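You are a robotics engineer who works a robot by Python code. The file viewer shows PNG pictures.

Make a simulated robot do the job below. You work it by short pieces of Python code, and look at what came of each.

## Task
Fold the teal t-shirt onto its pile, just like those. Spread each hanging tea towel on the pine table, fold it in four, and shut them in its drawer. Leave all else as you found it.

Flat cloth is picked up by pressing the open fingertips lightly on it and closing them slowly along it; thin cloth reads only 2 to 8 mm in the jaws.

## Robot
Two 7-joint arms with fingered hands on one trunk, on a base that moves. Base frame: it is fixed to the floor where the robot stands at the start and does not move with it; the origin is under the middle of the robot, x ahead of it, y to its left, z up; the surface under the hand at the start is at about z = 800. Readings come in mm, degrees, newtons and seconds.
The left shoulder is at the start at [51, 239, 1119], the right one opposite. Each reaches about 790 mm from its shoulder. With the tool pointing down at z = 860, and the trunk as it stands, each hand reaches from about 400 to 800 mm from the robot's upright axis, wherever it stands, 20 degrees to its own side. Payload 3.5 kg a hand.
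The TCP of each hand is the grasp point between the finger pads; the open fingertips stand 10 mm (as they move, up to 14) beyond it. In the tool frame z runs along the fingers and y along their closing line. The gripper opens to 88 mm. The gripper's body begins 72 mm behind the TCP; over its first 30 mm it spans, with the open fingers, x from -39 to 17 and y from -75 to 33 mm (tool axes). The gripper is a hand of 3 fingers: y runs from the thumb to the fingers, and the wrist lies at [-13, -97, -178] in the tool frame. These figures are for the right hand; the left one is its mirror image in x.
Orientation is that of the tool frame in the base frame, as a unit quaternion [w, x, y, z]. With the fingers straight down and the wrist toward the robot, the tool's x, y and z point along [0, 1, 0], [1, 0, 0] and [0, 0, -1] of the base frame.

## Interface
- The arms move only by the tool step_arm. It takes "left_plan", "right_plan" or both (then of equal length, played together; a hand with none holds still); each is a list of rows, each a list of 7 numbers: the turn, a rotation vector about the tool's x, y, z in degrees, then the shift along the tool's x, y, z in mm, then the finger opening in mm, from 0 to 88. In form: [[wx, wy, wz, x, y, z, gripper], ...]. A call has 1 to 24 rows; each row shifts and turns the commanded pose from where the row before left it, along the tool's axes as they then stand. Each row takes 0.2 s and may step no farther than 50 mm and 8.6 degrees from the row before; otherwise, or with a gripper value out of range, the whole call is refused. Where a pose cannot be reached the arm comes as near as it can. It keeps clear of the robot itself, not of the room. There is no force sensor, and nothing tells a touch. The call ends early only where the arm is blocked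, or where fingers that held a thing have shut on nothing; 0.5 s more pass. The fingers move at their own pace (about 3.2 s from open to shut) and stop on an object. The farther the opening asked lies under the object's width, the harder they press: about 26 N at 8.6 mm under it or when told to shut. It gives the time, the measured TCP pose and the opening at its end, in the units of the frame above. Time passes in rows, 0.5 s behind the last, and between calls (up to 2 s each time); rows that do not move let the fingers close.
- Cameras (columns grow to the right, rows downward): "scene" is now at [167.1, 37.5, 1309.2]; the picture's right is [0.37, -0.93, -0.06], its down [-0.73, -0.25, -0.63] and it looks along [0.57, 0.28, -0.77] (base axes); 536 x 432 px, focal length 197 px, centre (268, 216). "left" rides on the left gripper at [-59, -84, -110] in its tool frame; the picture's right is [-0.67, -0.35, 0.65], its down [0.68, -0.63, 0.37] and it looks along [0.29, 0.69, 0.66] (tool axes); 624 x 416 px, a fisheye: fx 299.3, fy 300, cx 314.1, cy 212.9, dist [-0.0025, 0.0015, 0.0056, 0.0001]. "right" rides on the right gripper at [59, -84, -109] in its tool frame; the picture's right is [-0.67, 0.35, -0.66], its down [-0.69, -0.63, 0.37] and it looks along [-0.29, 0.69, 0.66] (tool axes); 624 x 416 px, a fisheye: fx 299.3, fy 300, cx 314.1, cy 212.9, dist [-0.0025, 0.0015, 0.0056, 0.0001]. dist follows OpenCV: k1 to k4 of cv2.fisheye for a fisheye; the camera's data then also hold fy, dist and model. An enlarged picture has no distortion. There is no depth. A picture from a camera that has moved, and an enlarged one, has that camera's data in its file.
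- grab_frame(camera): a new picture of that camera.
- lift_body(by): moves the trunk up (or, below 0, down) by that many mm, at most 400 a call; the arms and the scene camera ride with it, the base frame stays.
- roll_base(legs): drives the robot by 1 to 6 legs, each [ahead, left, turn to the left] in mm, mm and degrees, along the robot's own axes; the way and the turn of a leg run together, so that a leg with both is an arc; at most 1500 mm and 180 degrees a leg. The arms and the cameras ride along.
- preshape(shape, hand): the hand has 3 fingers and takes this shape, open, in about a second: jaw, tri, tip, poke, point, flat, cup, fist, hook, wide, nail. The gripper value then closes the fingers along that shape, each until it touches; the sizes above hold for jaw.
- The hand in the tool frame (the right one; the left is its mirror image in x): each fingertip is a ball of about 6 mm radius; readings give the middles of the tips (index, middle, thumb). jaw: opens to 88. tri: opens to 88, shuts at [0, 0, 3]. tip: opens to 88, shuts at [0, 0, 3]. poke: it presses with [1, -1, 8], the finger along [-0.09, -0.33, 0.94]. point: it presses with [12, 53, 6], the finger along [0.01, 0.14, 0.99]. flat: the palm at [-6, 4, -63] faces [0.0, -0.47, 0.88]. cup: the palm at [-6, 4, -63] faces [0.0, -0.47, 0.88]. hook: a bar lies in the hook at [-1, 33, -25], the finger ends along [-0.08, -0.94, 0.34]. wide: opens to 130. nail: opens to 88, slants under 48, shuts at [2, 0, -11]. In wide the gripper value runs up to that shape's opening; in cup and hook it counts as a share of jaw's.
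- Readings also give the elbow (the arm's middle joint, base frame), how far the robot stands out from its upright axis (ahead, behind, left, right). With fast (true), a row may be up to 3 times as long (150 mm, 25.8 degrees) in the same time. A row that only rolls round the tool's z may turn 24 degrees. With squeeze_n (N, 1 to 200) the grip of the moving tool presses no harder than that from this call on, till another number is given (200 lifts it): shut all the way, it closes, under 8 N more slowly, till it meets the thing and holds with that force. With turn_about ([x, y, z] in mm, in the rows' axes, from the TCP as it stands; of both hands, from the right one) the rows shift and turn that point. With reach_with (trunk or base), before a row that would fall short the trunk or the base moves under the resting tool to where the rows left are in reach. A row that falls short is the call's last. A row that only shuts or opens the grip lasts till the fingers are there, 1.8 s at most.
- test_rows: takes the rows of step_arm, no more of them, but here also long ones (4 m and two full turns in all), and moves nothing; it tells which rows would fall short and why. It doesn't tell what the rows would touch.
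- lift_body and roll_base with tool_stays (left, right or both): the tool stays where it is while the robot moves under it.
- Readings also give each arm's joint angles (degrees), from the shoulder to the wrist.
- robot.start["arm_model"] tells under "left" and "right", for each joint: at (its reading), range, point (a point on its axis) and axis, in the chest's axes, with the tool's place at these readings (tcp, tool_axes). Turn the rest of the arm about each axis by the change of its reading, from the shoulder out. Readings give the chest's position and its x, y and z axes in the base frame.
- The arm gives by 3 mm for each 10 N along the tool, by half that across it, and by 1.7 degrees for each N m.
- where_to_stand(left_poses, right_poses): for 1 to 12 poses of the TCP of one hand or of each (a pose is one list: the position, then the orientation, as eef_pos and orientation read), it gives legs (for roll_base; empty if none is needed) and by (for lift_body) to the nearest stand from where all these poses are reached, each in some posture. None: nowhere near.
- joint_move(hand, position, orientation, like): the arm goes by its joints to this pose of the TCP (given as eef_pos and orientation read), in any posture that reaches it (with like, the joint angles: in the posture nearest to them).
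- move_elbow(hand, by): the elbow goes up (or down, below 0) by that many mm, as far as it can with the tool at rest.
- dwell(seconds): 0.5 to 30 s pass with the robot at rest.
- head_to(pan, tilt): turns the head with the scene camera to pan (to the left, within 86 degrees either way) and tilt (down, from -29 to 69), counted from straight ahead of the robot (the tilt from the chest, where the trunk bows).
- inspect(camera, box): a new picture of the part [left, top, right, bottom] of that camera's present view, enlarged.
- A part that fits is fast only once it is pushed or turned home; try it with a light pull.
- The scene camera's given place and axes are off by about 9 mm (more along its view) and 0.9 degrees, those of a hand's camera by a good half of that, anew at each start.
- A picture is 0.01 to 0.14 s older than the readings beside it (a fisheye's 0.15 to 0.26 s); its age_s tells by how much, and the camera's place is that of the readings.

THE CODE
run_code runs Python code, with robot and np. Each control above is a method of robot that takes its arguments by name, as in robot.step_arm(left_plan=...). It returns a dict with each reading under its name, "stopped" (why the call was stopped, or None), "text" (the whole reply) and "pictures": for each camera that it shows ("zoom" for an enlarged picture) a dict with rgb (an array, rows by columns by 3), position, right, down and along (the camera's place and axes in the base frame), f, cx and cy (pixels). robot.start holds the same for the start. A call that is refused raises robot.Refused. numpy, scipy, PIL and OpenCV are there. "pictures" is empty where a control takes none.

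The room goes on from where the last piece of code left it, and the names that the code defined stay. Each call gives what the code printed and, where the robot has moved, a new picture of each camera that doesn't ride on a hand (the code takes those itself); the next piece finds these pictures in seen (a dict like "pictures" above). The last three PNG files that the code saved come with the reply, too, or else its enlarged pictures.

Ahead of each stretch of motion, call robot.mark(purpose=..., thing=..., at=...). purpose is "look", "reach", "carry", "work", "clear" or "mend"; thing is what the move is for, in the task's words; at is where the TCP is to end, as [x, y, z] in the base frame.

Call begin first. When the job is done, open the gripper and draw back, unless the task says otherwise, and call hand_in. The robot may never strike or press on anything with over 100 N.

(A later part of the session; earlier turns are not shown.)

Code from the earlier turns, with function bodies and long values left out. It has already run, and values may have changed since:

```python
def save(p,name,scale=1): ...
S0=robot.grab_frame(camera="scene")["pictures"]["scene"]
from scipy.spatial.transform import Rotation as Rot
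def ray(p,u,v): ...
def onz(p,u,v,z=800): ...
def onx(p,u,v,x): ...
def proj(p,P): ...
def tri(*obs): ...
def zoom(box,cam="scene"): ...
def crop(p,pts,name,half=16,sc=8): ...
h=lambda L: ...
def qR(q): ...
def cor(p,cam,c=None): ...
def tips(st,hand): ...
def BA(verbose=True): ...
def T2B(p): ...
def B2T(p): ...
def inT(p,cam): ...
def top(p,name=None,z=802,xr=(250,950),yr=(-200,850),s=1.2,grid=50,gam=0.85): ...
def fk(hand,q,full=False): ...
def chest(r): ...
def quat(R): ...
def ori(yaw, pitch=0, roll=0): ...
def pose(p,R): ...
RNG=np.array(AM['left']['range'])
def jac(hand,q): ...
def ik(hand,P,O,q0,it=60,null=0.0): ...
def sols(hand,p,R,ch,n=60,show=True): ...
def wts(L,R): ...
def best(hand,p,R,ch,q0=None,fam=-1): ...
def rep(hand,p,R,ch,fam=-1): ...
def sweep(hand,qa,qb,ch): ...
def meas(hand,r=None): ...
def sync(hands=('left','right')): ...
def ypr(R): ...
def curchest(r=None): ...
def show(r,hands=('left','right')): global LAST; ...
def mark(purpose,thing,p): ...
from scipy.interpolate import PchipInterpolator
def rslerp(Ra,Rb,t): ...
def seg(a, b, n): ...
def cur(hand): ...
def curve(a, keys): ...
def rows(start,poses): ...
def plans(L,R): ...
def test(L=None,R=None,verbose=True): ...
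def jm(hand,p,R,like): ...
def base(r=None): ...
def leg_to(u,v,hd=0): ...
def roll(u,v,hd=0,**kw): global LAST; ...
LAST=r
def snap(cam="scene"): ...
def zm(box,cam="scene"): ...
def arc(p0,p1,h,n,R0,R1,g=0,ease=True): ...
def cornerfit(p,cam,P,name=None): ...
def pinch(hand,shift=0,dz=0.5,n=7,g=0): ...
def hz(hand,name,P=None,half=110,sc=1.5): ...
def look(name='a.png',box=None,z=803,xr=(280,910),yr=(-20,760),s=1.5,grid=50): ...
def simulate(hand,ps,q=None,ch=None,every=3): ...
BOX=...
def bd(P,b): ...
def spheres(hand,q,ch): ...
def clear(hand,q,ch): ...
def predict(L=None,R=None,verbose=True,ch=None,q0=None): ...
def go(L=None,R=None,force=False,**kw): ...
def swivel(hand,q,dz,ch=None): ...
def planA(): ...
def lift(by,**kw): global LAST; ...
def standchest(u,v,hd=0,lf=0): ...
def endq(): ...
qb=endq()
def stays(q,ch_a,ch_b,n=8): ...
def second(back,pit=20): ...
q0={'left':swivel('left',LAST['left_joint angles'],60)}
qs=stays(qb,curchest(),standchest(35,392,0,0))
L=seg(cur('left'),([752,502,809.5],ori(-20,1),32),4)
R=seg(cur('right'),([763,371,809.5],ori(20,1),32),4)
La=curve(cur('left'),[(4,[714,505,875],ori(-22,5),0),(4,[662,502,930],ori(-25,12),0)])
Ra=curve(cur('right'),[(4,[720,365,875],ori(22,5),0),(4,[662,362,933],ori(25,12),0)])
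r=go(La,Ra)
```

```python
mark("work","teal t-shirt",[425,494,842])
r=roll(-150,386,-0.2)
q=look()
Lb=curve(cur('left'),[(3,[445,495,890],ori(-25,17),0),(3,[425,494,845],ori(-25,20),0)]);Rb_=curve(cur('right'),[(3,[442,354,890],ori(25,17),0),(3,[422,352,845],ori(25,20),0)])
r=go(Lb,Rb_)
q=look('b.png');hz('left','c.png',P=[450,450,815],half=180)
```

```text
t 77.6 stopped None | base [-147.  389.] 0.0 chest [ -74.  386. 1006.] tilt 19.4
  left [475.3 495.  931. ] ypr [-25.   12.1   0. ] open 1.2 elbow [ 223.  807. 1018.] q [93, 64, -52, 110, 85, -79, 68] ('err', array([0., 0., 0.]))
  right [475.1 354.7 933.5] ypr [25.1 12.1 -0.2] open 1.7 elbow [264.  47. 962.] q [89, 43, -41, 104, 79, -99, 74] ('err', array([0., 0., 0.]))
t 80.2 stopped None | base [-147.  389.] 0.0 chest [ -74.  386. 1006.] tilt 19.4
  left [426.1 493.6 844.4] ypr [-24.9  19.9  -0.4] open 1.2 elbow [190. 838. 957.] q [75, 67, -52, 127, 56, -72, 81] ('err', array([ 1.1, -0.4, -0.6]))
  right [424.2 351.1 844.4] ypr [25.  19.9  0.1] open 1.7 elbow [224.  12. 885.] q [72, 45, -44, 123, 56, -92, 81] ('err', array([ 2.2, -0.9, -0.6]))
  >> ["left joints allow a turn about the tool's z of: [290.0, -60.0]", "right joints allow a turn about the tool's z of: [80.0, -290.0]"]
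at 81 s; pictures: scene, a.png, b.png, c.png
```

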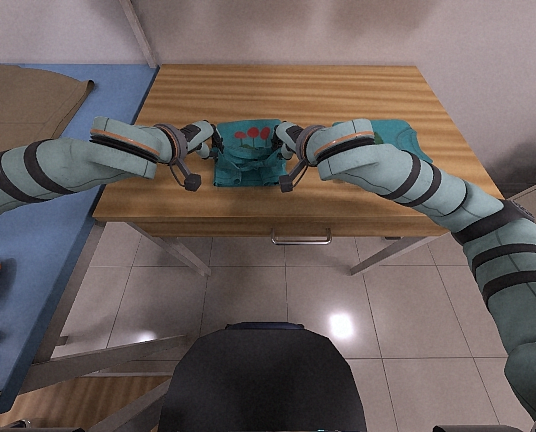

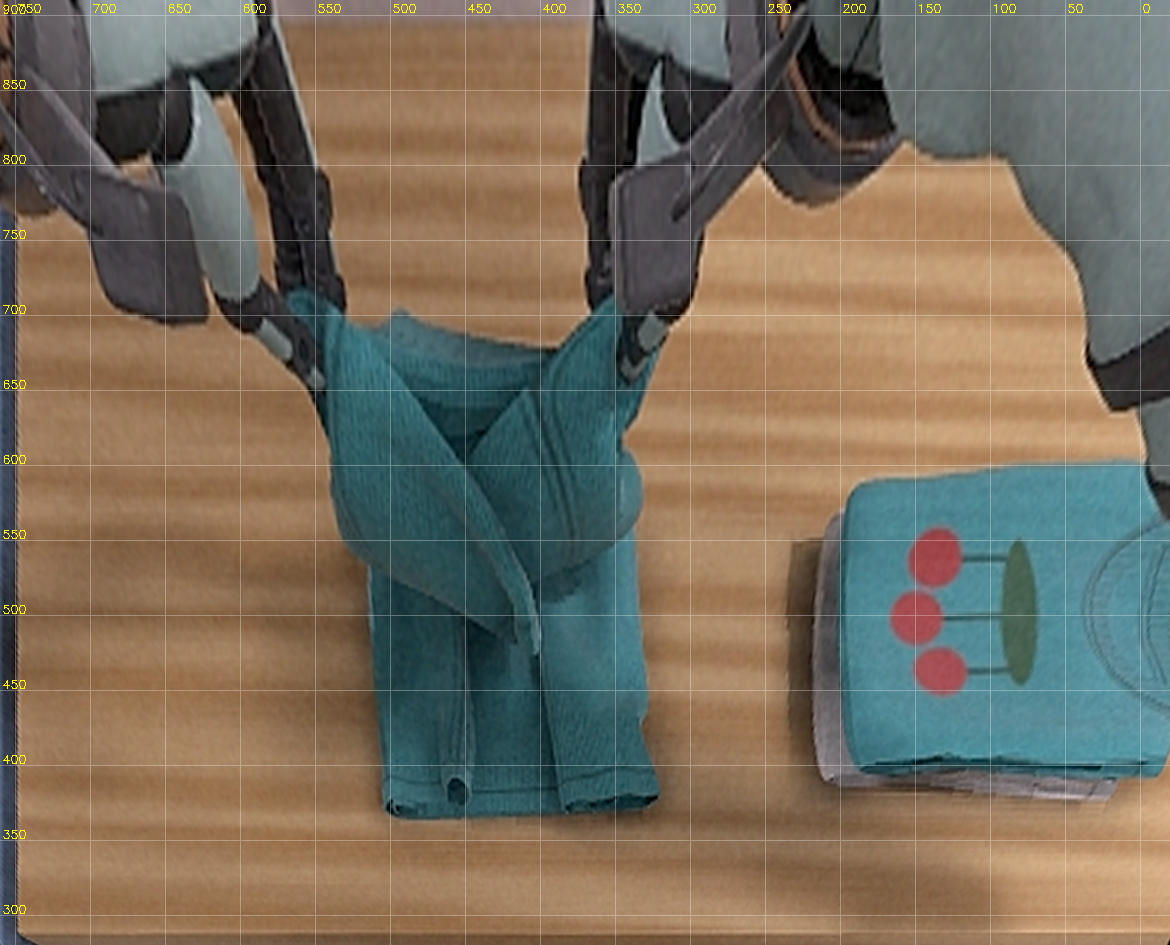

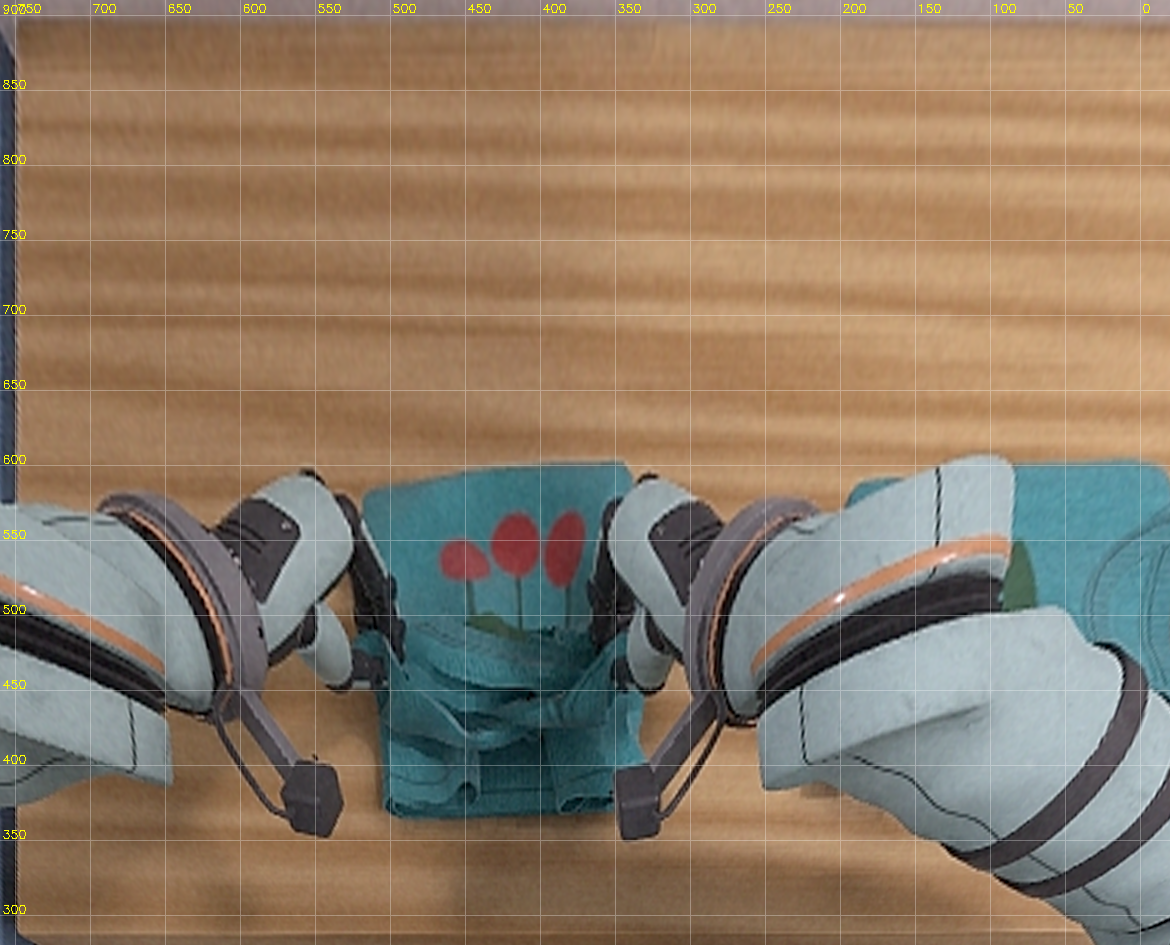

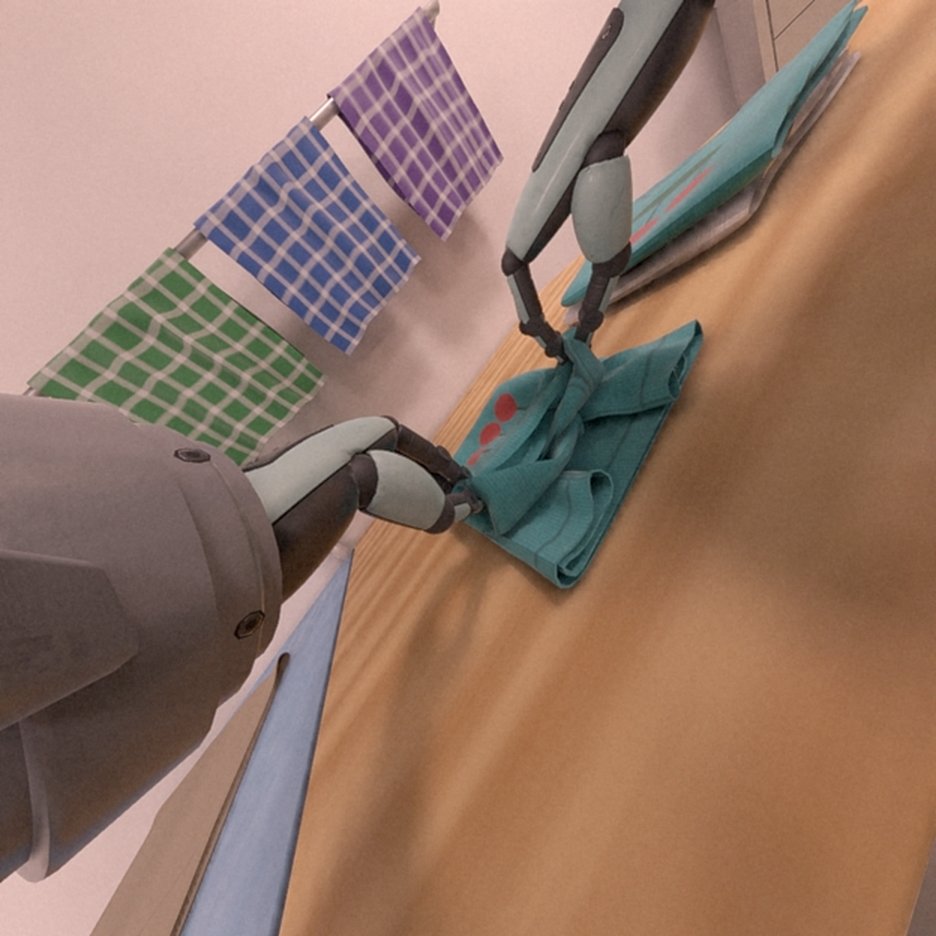

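```python
zs=zm([195,105,305,200]);save(zs,'a.png',2)
zl=hz('left','b.png',P=[440,420,830],half=75);zr=hz('right','c.png',P=[440,430,830],half=75)
show(LAST)
```

```text
t 80.2 stopped None | base [-147.  389.] 0.0 chest [ -74.  386. 1006.] tilt 19.4
  left [426.1 493.6 844.4] ypr [-24.9  19.9  -0.4] open 1.2 elbow [190. 838. 957.] q [75, 67, -52, 127, 56, -72, 81] ('err', array([ 1.1, -0.4, -0.6]))
  right [424.2 351.1 844.4] ypr [25.  19.9  0.1] open 1.7 elbow [224.  12. 885.] q [72, 45, -44, 123, 56, -92, 81] ('err', array([ 2.2, -0.9, -0.6]))
  >> ["left joints allow a turn about the tool's z of: [290.0, -60.0]", "right joints allow a turn about the tool's z of: [80.0, -290.0]"]
at 81 s; pictures: a.png, b.png, c.png
```

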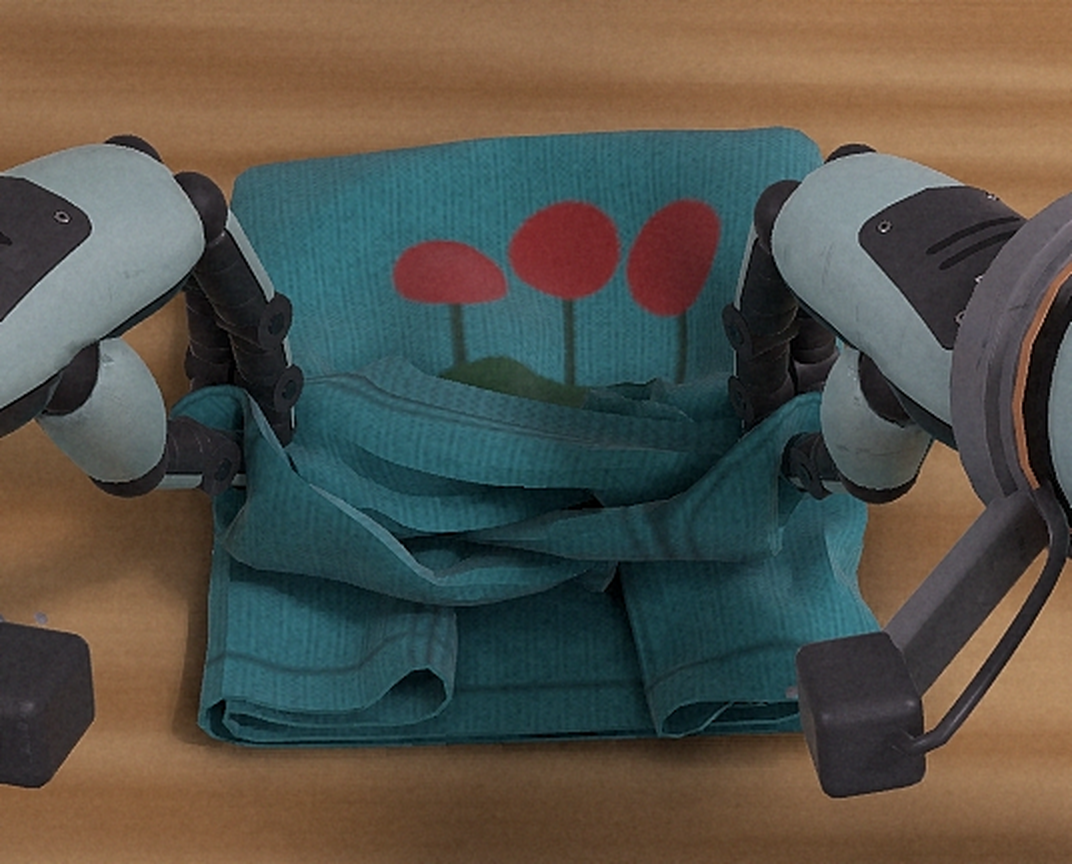

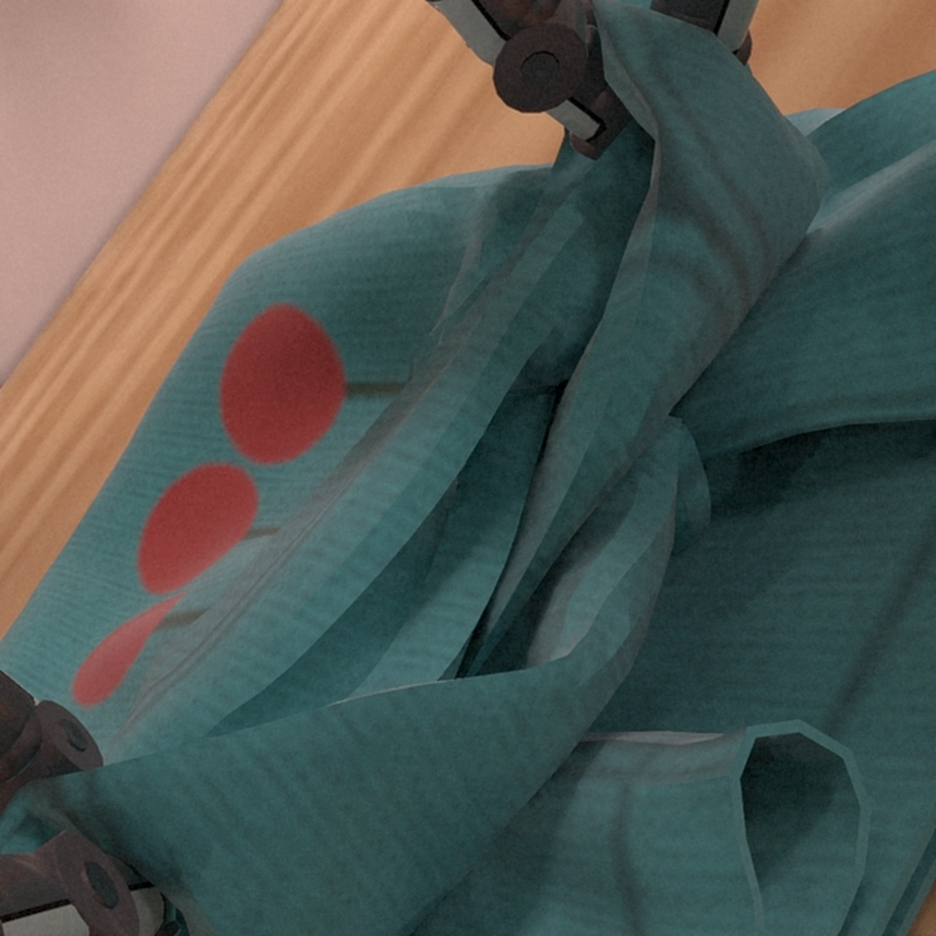

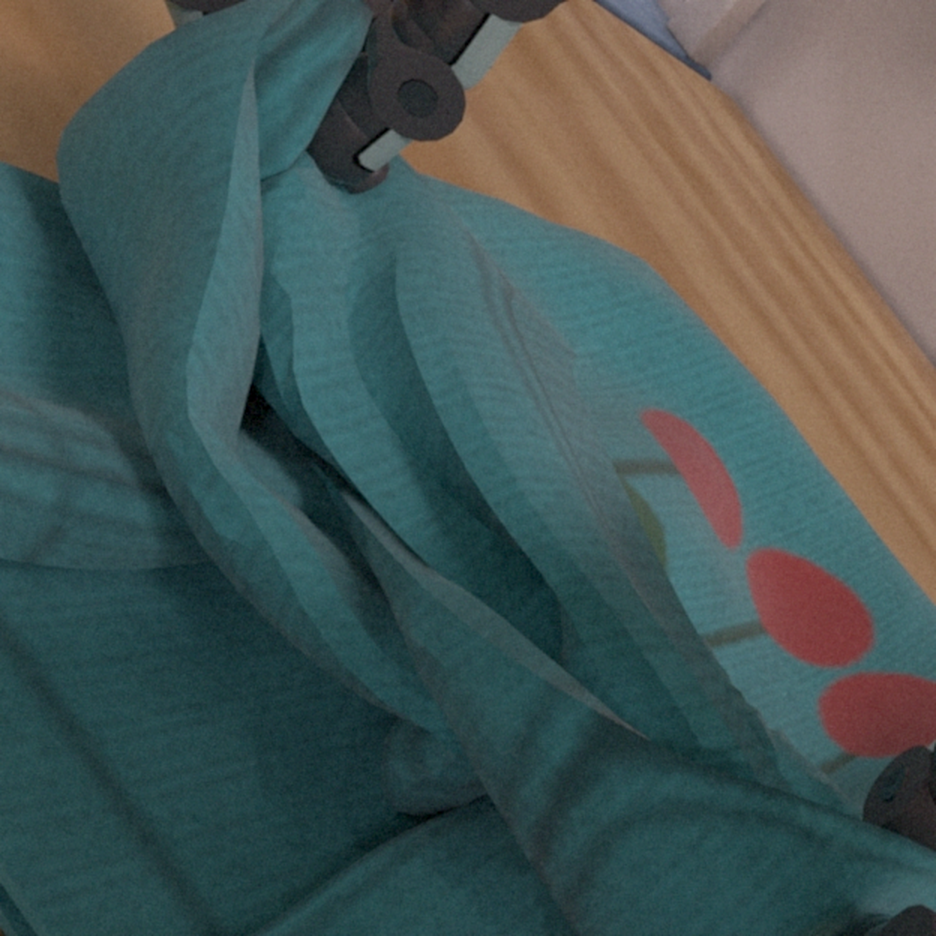

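```python
L=curve(cur('left'),[(3,[418,495,840],ori(-24,15),18),(5,[356,495,832],ori(-22,2),26),(4,[375,500,885],ori(-28,0),36),(5,[480,505,900],ori(-45,5),44)])
R=curve(cur('right'),[(3,[416,350,840],ori(24,15),18),(5,[356,348,832],ori(22,2),26),(4,[375,345,885],ori(20,0),36),(5,[480,345,900],ori(15,0),44)])
predict(L,R)
mark("clear","teal t-shirt",[480,505,900])
r=go(L,R);sync()
zs=zm([195,105,305,200]);save(zs,'a.png',2);top(zs,'b.png',z=818,xr=(320,630),yr=(280,560),s=3,grid=25)
zl=hz('left','c.png',P=[470,420,815],half=130)
```

```text
left end q [87, 61, -46, 98, 102, -77, 32] elbow [228. 801. 988.] ik err 0.0 max dq 10 clear {'shelf': (52, 'upper', 11), 'blue': (69, 'upper', 0)}
right end q [91, 38, -43, 95, 87, -113, 85] elbow [275.  73. 958.] ik err 0.0 max dq 7 clear {'table': (38, 'upper', 0)}
arm-arm 55 ('cam', 'cam', 7)
t 85.2 stopped None | base [-147.  389.] 0.0 chest [ -74.  386. 1006.] tilt 19.4
  left [480.6 504.9 899.2] ypr [-44.9   4.8  -0.2] open 43.2 elbow [227. 801. 990.] q [87, 61, -46, 98, 102, -78, 33] ('err', array([ 0.6, -0.1, -0.8]))
  right [481.1 343.8 899.4] ypr [15.1 -0.1  0.1] open 43.0 elbow [272.  69. 966.] q [92, 39, -44, 96, 88, -111, 85] ('err', array([ 1.1, -1.2, -0.6]))
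  >> ["left joints allow a turn about the tool's z of: [90.0, -140.0]", "right joints allow a turn about the tool's z of: [100.0, -110.0]"]
at 85 s; pictures: scene, a.png, b.png, c.png
```

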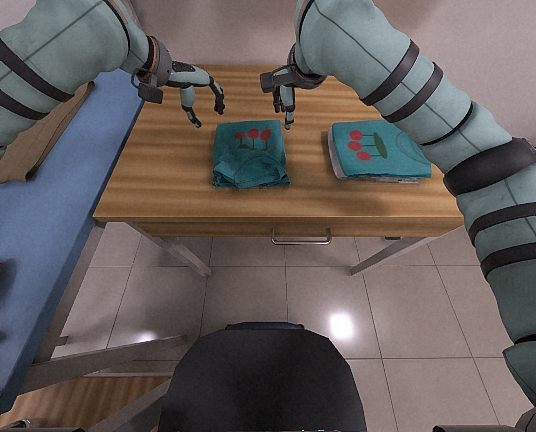

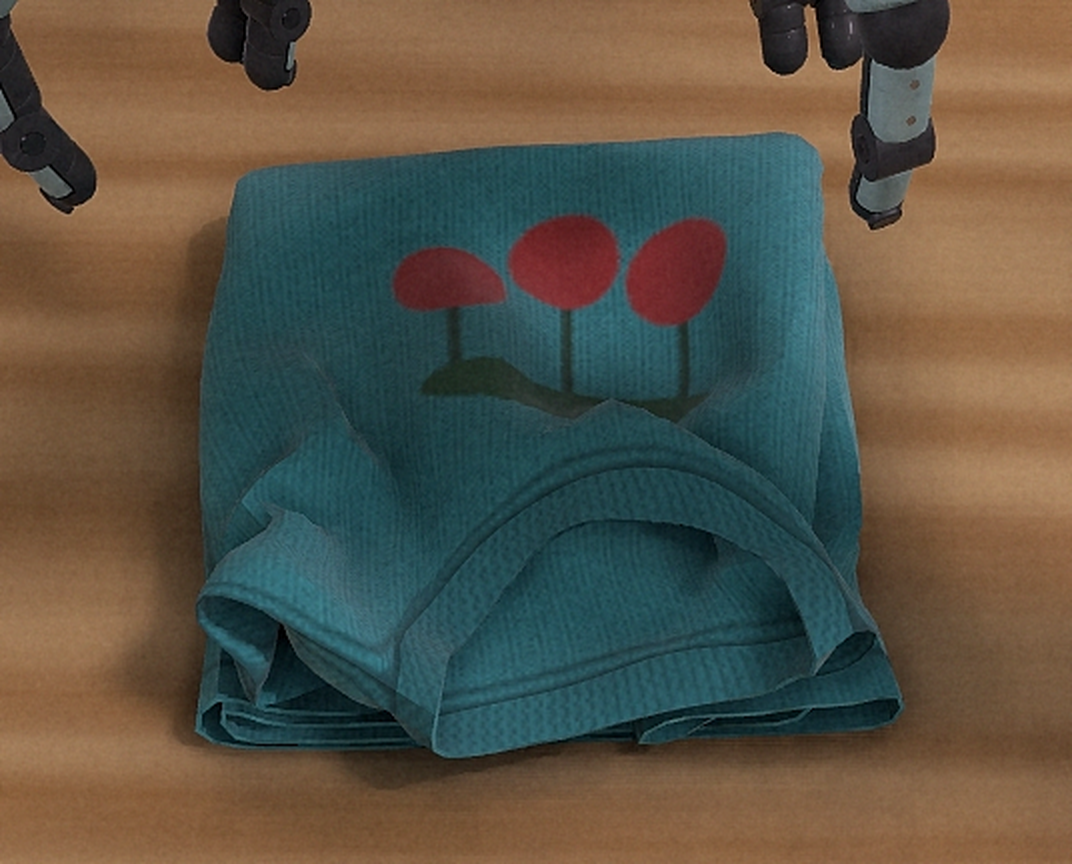

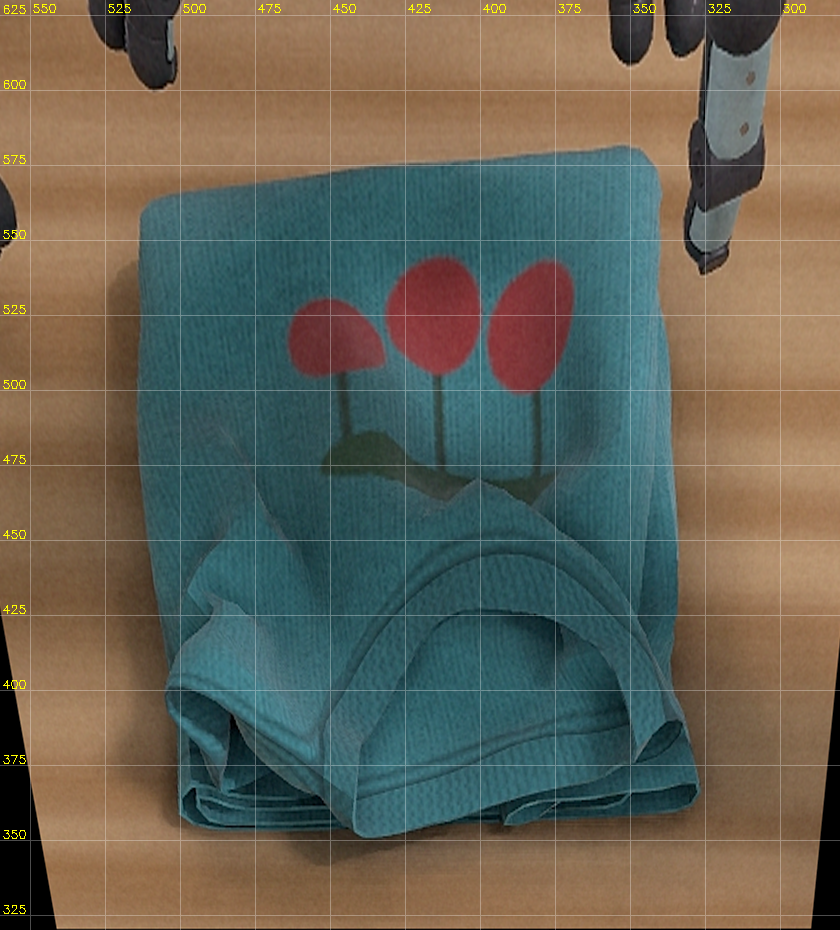

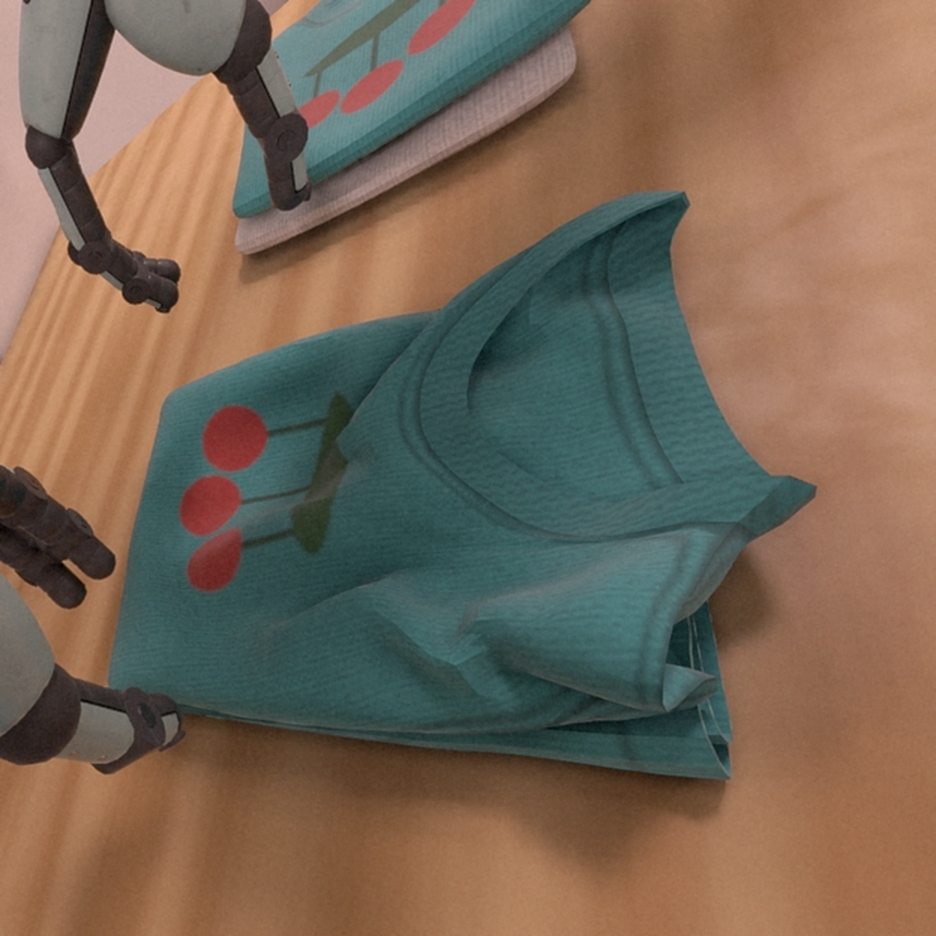

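```python
print('L corner',tri((zs,238/2,180/2),(zl,110/1.5,683/1.5)),'R corner',tri((zs,812/2,143/2),(zl,165/1.5,398/1.5)))
print('cherries',tri((zs,563/2,261/2),(zl,211/1.5,505/1.5)),tri((zs,676/2,272/2),(zl,235/1.5,437/1.5)))
print('collar',tri((zs,440/2,756/2),(zl,817/1.5,490/1.5)),tri((zs,875/2,636/2),(zl,686/1.5,193/1.5)),tri((zs,610/2,466/2),(zl,425/1.5,420/1.5)),'hem',tri((zs,197/2,735/2),(zl,730/1.5,778/1.5)))
top(snap(),'a.png',z=0,xr=(-500,1000),yr=(-1200,1000),s=0.5,grid=100)
zr=hz('right','b.png',P=[540,400,815],half=130)
top(inT(S0,'scene'),'c.png',z=0,xr=(-500,1000),yr=(-1200,1000),s=0.5,grid=100)
```

```text
L corner (array([548.1, 509.3, 828.1]), [1.3, 1.3]) R corner (array([561.8, 343.6, 830.7]), [1.4, 1.4])
cherries (array([519.9, 415.6, 822. ]), [0.2, 0.2]) (array([508.6, 383.3, 828.4]), [0.3, 0.3])
collar (array([346.2, 439.1, 825.3]), [0.1, 0.1]) (array([363.1, 339.8, 840.6]), [6.4, 6.4]) (array([426. , 401. , 835.4]), [2.4, 2.4]) hem (array([364. , 503. , 809.1]), [0.2, 0.2])
at 85 s; pictures: a.png, b.png, c.png
```

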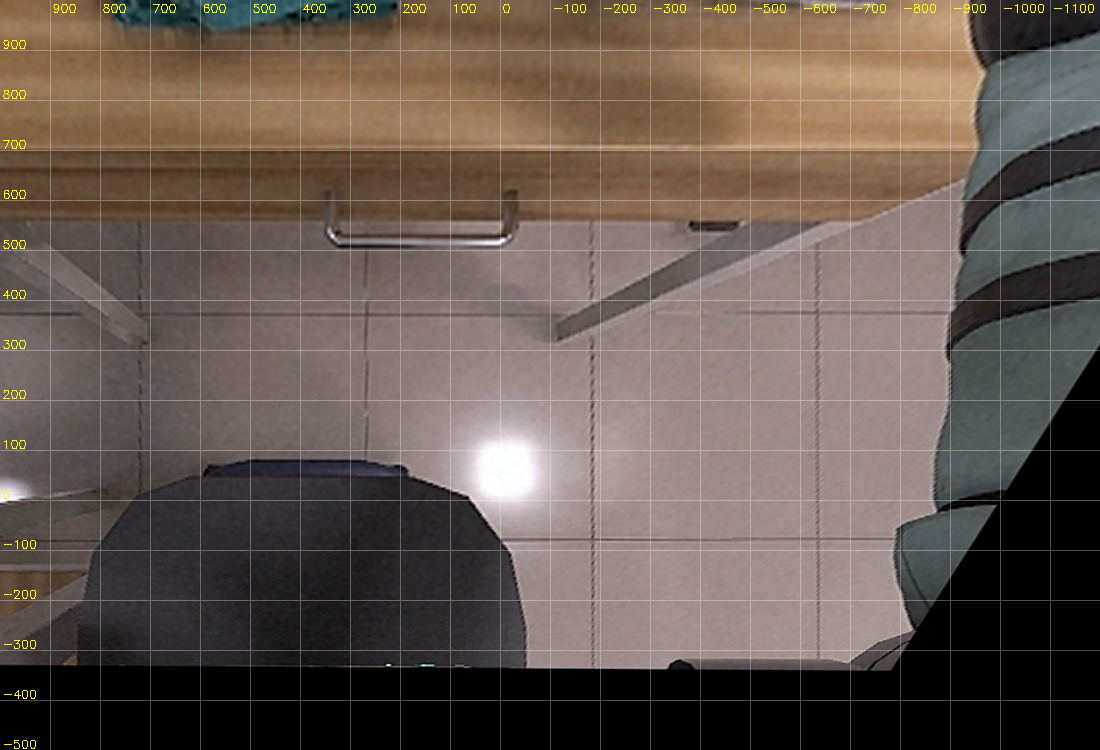

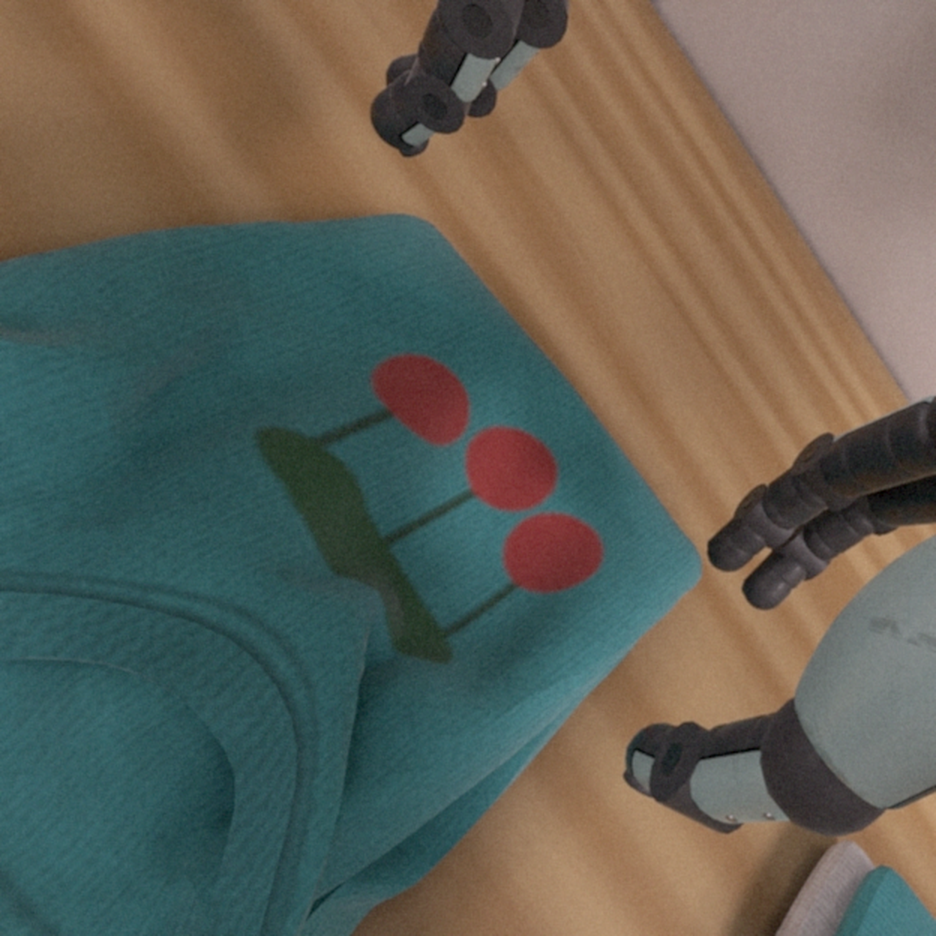

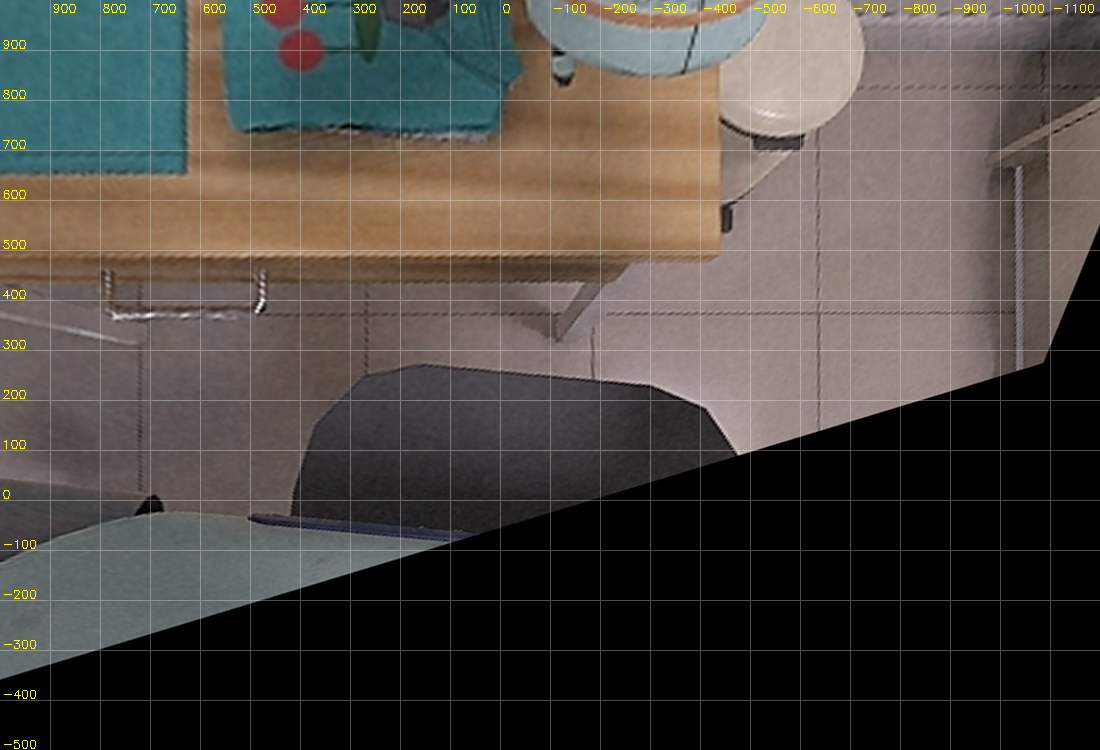

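```python
def Rz(a): return Rot.from_euler('z',a,degrees=True).as_matrix()
def ride(p,b0,b1):
    M=Rz(b1[2]-b0[2]);return (M@(np.array(p[0],float)-[b0[0],b0[1],0])+[b1[0],b1[1],0],M@p[1],p[2])
def up(p,dz): return (np.array(p[0],float)+[0,0,dz],p[1],p[2])
def rideq(q,chs):
    out={}
    for hd,qq in q.items(): print('ride',hd,min(clear(hd,qq,c) for c in chs))
def liftq(q,ch_a,ch_b,dz,n=6):
    out={}
    for hd,qq in q.items():
        P,O=fk(hd,qq);Pw=ch_a[1]@P+ch_a[0];Ow=ch_a[1]@O;w=(1e9,)
        for t in np.arange(1,n+1)/n:
            c=ch_a[0]*(1-t)+ch_b[0]*t;C=rslerp(ch_a[1],ch_b[1],t);qq,e,pts=ik(hd,C.T@(Pw+[0,0,dz*t]-c),C.T@Ow,qq,it=25);w=min(w,clear(hd,qq,(c,C)))
        out[hd]=qq;print('lift',hd,np.round(qq).astype(int).tolist(),round(e,1),w)
    return out
def pair(c,ang,z,dpitch=(0,0)):
    # pinch poses for the bundle's fold-edge centre c, turned by ang
    M=Rz(ang)
    return ((M@[-22,71,0]+[c[0],c[1],z],ori(-85+ang,33+dpitch[0]),0),(M@[-16.5,-65,0]+[c[0],c[1],z],ori(ang-1,-33+dpitch[1]),0))
def pairpath(a,keys):
    # a=(cu,cv,ang,z,dpl,dpr); keys=[(n,cu,cv,ang,z,dpl,dpr)]
    ts=np.cumsum([0]+[k[0] for k in keys]);f=PchipInterpolator(ts,np.array([a]+[k[1:] for k in keys],float));L=[];R=[]
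    for t in range(1,ts[-1]+1):
        w=f(t);l,r_=pair(w[:2],w[2],w[3],w[4:6]);L.append(l);R.append(r_)
    return L,R
b0=base();b1=(-60,380,0);chp=standchest(*b1,-100)
l0=ride(cur('left'),b0,b1);r0=ride(cur('right'),b0,b1)
L=curve(l0,[(5,[532,515,865],ori(-75,28),36),(3,[531.5,508,823],ori(-80,33),36)]);R=curve(r0,[(5,[565,358,865],ori(6,-26),36),(3,[561,361,823],ori(4,-33),36)])
pl_,pr_=pair((560,427),4.8,813);print(pl_[0],pr_[0])
L+=seg(L[-1],pl_,7);R+=seg(R[-1],pr_,7)
L2_,R2_=pairpath((560,427,4.8,813,0,0),[(8,545,415,4.8,985,-20,20)])
predict(L+L2_,R+R2_,ch=chp)
qs=liftq(endq(),chp,standchest(*b1,0),100)
for b2 in [(-30,-40,25),(-60,20,15)]:
    print('--',b2)
    c_=ride(([545,415,0],np.eye(3),0),b1,b2)[0];print(c_)
    rideq(qs,[standchest(*(np.array(b1)*(1-t)+np.array(b2)*t),0) for t in np.linspace(0,1,6)])
    L3_,R3_=pairpath((c_[0],c_[1],4.8+b2[2],1085,-20,20),[(14,464,0,90,1080,-20,20),(3,464,45,90,1030,-20,20),(8,464,200,90,875,-3,3),(2,464,214,90,850,0,0)])
    predict(L3_,R3_,ch=standchest(*b2,0),q0=qs)
    for hd in ('left','right'): print(np.round(predict.Q[hd][1::5]).astype(int))
```

```text
[532.13603022 495.91008045 813.        ] [548.99692764 360.84727973 813.        ]
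left end q [90, 61, -38, 92, 138, -86, -3] elbow [ 319.  794. 1008.] ik err 0.0 max dq 13 clear {'table': (10, 'upper', 14), 'shelf': (35, 'fore', 22), 'blue': (-35, 'upper', 14)}
right end q [111, 39, -52, 84, 119, -130, 108] elbow [ 372.   95. 1061.] ik err 0.0 max dq 7 clear {'pile': (62, 'upper', 14)}
arm-arm 93 ('palm', 'cam', 22)
lift left [84, 53, -42, 79, 138, -88, -12] 0.0 (-56, 'upper', 'shelf')
lift right [101, 31, -50, 71, 109, -124, 94] 0.0 (175, 'upper', 'pile')
-- (-30, -40, 25)
[503.524572  247.4048209   0.       ]
ride left (-56, 'upper', 'shelf')
ride right (248, 'wrist', 'rail')
left end q [87, 44, -107, 125, 17, -94, 144] elbow [ 155.  430. 1092.] ik err 0.0 max dq 20 clear {'pile': (66, 'palm', 26)}
right end q [89, 3, -38, 24, 85, -105, 1] elbow [ 368.  -16. 1068.] ik err 0.3 max dq 11 clear {}
arm-arm 75 ('cam', 'upper', 13)
[[  88   56  -50  104  112  -68   21]
 [ 113   37  -69  117   86  -88  102]
 [ 126   23  -76  109   95 -100  129]
 [ 120   27  -82  117   87  -99  133]
 [ 101   39  -95  130   51  -97  138]
 [  87   44 -107  125   17  -94  144]]
[[  92   43  -43   85  115 -124   80]
 [  80   54  -29   94  129 -127   49]
 [  76   56  -24   94  138 -131   36]
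 [  72   47  -24   92  126 -128   33]
 [  76   24  -32   70  103 -124   25]
 [  89    3  -38   24   85 -105    1]]
-- (-60, 20, 15)
[515.32645833 210.39292621   0.        ]
ride left (-56, 'upper', 'shelf')
ride right (258, 'wrist', 'rail')
left end q [93, 40, -113, 126, 32, -110, 160] elbow [ 223.  425. 1110.] ik err 0.0 max dq 21 clear {'pile': (66, 'palm', 26)}
right end q [94, -2, -46, 16, 90, -97, -12] elbow [ 319.    4. 1085.] ik err 14.1 max dq 23 clear {}
arm-arm 56 ('cam', 'upper', 13)
[[  88   56  -51  103  111  -68   23]
 [ 114   36  -71  113   87  -91  107]
 [ 127   21  -79  102   98 -104  134]
 [ 122   25  -84  111   91 -103  139]
 [ 106   37  -99  127   60 -106  151]
 [  93   40 -113  126   32 -110  160]]
[[  93   40  -42   80  113 -123   74]
 [  84   47  -29   81  127 -129   37]
 [  83   47  -27   79  136 -135   23]
 [  78   38  -25   78  125 -131   20]
 [  82   16  -32   56   99 -121   10]
 [  94   -2  -46   16   90  -97  -12]]
at 85 s; pictures: none, as the robot has not moved
```

```python
def evalpath(L,R,ch,q0):
    P,n=plans(L,R);c,C=ch;res={'q':{}};W={};em=0;mg=1e9;dq=0;Qs={}
    for hd,ps in P.items():
        q=np.array(q0[hd],float);Qs[hd]=[]
        for p,R_,g in ps:
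            qn,e,pts=ik(hd,C.T@(np.array(p)-c),C.T@R_,q,it=20);dq=max(dq,np.abs(qn-q).max());q=qn;em=max(em,e);mg=min(mg,np.minimum(q-RNG[:,0],RNG[:,1]-q).min());Qs[hd].append(q)
            S=spheres(hd,q,ch);X=np.array([s[0] for s in S]);r_=np.array([s[1] for s in S])
            for k,b in BOX.items(): W[k]=min(W.get(k,1e9),(bd(X,b)-r_).min())
        res['q'][hd]=q
    k=min(W,key=W.get);res.update(err=round(em,1),margin=round(mg),dq=round(dq),clear=(k,round(W[k])),Q=Qs,W=W);return res
def brief(r): return {k:r[k] for k in ('err','margin','dq','clear')}
PL=26
def pair(c,ang,z,dpitch=(0,0)):
    M=Rz(ang)
    return ((M@[-22,71,0]+[c[0],c[1],z],ori(-80+ang,PL+dpitch[0]),0),(M@[-16.5,-65,0]+[c[0],c[1],z],ori(ang-3,-30+dpitch[1]),0))
def pickpath(l0,r0):
    L=curve(l0,[(6,[532,515,868],ori(-72,PL-3),36),(3,[531,508,821],ori(-75.2,PL),36)]);R=curve(r0,[(6,[565,358,868],ori(4,-25),36),(3,[561,361,822],ori(1.8,-30),36)])
    pl_,pr_=pair((560,427),4.8,813);return L+seg(L[-1],pl_,3),R+seg(R[-1],pr_,3)
qnow={h_:LAST[h_+'_joint angles'] for h_ in ('left','right')}
for b1 in [(-40,300,0),(-40,300,12),(-60,250,15),(-60,200,20),(-80,150,25),(-50,330,8)]:
    chp=standchest(*b1,-100);L,R=pickpath(ride(cur('left'),b0,b1),ride(cur('right'),b0,b1))
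    e1=evalpath(L,R,chp,qnow);L2_,R2_=pairpath((560,427,4.8,813,0,0),[(6,535,410,4.8,985,-15,15)]);e2=evalpath(L2_,R2_,chp,e1['q'])
    print(b1,ride(cur('left'),b0,b1)[0].round(),brief(e1),brief(e2),[clear(h_,e2['q'][h_],standchest(*b1,0)) for h_ in ('left',)])
```

```text
(-40, 300, 0) [588. 416. 899.] {'err': np.float64(0.0), 'margin': 25, 'dq': 12, 'clear': ('blue', -3)} {'err': np.float64(0.0), 'margin': 21, 'dq': 7, 'clear': ('blue', 20)} [(-65, 'upper', 'shelf')]
(-40, 300, 12) [550. 544. 899.] {'err': np.float64(0.0), 'margin': 31, 'dq': 10, 'clear': ('blue', -17)} {'err': np.float64(0.0), 'margin': 25, 'dq': 6, 'clear': ('blue', 3)} [(-41, 'upper', 'shelf')]
(-60, 250, 15) [517. 525. 899.] {'err': np.float64(0.0), 'margin': 24, 'dq': 12, 'clear': ('blue', 24)} {'err': np.float64(0.0), 'margin': 21, 'dq': 6, 'clear': ('blue', 33)} [(13, 'upper', 'shelf')]
(-60, 200, 20) [490. 524. 899.] {'err': np.float64(0.0), 'margin': 19, 'dq': 14, 'clear': ('table', 48)} {'err': np.float64(0.0), 'margin': 17, 'dq': 6, 'clear': ('table', 75)} [(69, 'upper', 'shelf')]
(-80, 150, 25) [440. 521. 899.] {'err': np.float64(17.7), 'margin': 5, 'dq': 20, 'clear': ('table', 51)} {'err': np.float64(9.8), 'margin': 3, 'dq': 8, 'clear': ('table', 80)} [(163, 'wrist', 'shelf')]
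(-50, 330, 8) [556. 532. 899.] {'err': np.float64(0.0), 'margin': 34, 'dq': 10, 'clear': ('blue', -19)} {'err': np.float64(0.0), 'margin': 28, 'dq': 6, 'clear': ('blue', 2)} [(-62, 'upper', 'shelf')]
at 85 s; pictures: none, as the robot has not moved
```

```python
b1=(-55,205,20);chp=standchest(*b1,-100);L,R=pickpath(ride(cur('left'),b0,b1),ride(cur('right'),b0,b1));e1=evalpath(L,R,chp,qnow);print(brief(e1))
for lf in (-100,0):
    zt_=1075-(lf+100)
    L2_,R2_=pairpath((560,427,4.8,813,0,0),[(8,520,400,15,zt_,-15,15)]);e2=evalpath(L2_,R2_,chp,e1['q']);print('lift',lf,brief(e2))
    qs=e2['q'] if lf==-100 else liftq(e2['q'],chp,standchest(*b1,0),100)
    for b2 in [(-30,-60,25),(-20,-100,30),(-30,0,20),(0,-150,35)]:
        c_=ride(([520,400,0],np.eye(3),0),b1,b2)[0]
        L3_,R3_=pairpath((c_[0],c_[1],15+b2[2]-b1[2],1075,-15,15),[(10,464,0,90,1075,-15,15),(2,464,45,90,1030,-15,15),(6,464,200,90,875,-3,3),(2,464,214,90,850,0,0)])
        e3=evalpath(L3_,R3_,standchest(*b2,lf),qs);print('  ',b2,c_.round(),brief(e3),np.round(e3['q']['left']),np.round(e3['q']['right']))
```

```text
{'err': np.float64(0.0), 'margin': 20, 'dq': 14, 'clear': ('table', 48)}
lift -100 {'err': np.float64(0.0), 'margin': 18, 'dq': 8, 'clear': ('shelf', 50)}
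   (-30, -60, 25) [526. 184.   0.] {'err': np.float64(0.5), 'margin': 1, 'dq': 23, 'clear': ('pile', 37)} [ 145.   44. -130.  143.   47.  -88.  168.] [  94.    8.  -20.   56.   99. -146.   40.]
   (-20, -100, 30) [512. 192.   0.] {'err': np.float64(0.0), 'margin': 2, 'dq': 22, 'clear': ('pile', 36)} [112.  60. -97. 141.  45. -91. 134.] [  93.    8.  -17.   55.   96. -147.   42.]
   (-30, 0, 20) [545. 195.   0.] {'err': np.float64(8.0), 'margin': 1, 'dq': 25, 'clear': ('pile', 58)} [ 136.   41. -115.  143.   66. -107.  170.] [  95.   19.  -40.   66.  114. -135.   39.]
   (0, -150, 35) [505. 187.   0.] {'err': np.float64(0.0), 'margin': 4, 'dq': 20, 'clear': ('pile', 46)} [103.  66. -88. 139.  40. -79. 118.] [  95.    9.  -17.   52.   92. -143.   42.]
lift 0 {'err': np.float64(0.0), 'margin': 24, 'dq': 7, 'clear': ('blue', 65)}
lift left [88, 43, -43, 69, 137, -92, -14] 0.0 (46, 'upper', 'shelf')
lift right [99, 38, -52, 78, 115, -129, 109] 0.0 (163, 'upper', 'pile')
   (-30, -60, 25) [526. 184.   0.] {'err': np.float64(2.1), 'margin': 9, 'dq': 27, 'clear': ('pile', 69)} [  87.   47. -103.  125.   28.  -92.  139.] [ 94.  -1. -33.  11.  80. -96.  -6.]
   (-20, -100, 30) [512. 192.   0.] {'err': np.float64(3.6), 'margin': 9, 'dq': 26, 'clear': ('pile', 69)} [ 82.  50. -96. 123.  22. -80. 127.] [ 94.   0. -34.  11.  80. -95.  -3.]
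   (-30, 0, 20) [545. 195.   0.] {'err': np.float64(0.1), 'margin': 13, 'dq': 30, 'clear': ('pile', 69)} [  97.   38. -112.  128.   41. -107.  159.] [  82.    5.  -33.   39.   83. -111.    7.]
   (0, -150, 35) [505. 187.   0.] {'err': np.float64(8.2), 'margin': 6, 'dq': 24, 'clear': ('pile', 69)} [ 75.  54. -87. 121.  17. -67. 113.] [ 95.   0. -35.   8.  80. -93.  -1.]
at 85 s; pictures: none, as the robot has not moved
```

```python
mark("reach","teal t-shirt",[531,508,821])
r=roll(-55,205,20)
L=curve(cur('left'),[(6,[532,515,868],ori(-72,PL-3),36),(4,[531,508,822],ori(-75.2,PL),36)]);R=curve(cur('right'),[(6,[565,358,868],ori(4,-25),36),(4,[562,361,823],ori(1.8,-30),36)])
predict(L,R);r=go(L,R)
hz('left','a.png',half=110);hz('right','b.png',half=110)
```

```text
t 87.2 stopped None | base [-56. 203.] 19.6 chest [  14.  228. 1006.] tilt 19.5
  left [494.2 529.4 898.3] ypr [-24.9   4.6  -0.2] open 43.2 elbow [153. 721. 990.] q [87, 61, -46, 98, 102, -78, 33] ('err', array([0., 0., 0.]))
  right [550.1 378.6 898.4] ypr [35.2 -0.   0.1] open 43.0 elbow [446.  49. 965.] q [92, 39, -44, 96, 88, -111, 85] ('err', array([0., 0., 0.]))
left end q [80, 37, -31, 52, 144, -98, -45] elbow [216. 646. 910.] ik err 0.0 max dq 15 clear {'table': (57, 'palm', 9)}
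right end q [97, 32, -53, 65, 111, -124, 110] elbow [445.  94. 973.] ik err 0.0 max dq 5 clear {'pile': (67, 'upper', 0)}
arm-arm 116 ('cam', 'cam', 0)
t 89.8 stopped None | base [-56. 203.] 19.6 chest [  14.  229. 1006.] tilt 19.4
  left [531.  508.6 822.3] ypr [-75.3  26.1  -0. ] open 36.5 elbow [213. 646. 908.] q [80, 36, -30, 53, 143, -99, -44] ('err', array([-0. ,  0.6,  0.3]))
  right [561.2 361.2 823.4] ypr [  1.8 -30.1  -0. ] open 35.5 elbow [442.  91. 979.] q [97, 33, -54, 66, 113, -123, 110] ('err', array([-0.8,  0.2,  0.4]))
  >> ["left joints allow a turn about the tool's z of: [20.0, -200.0]", "right joints allow a turn about the tool's z of: [50.0, -100.0]"]
at 91 s; pictures: scene, a.png, b.png
```

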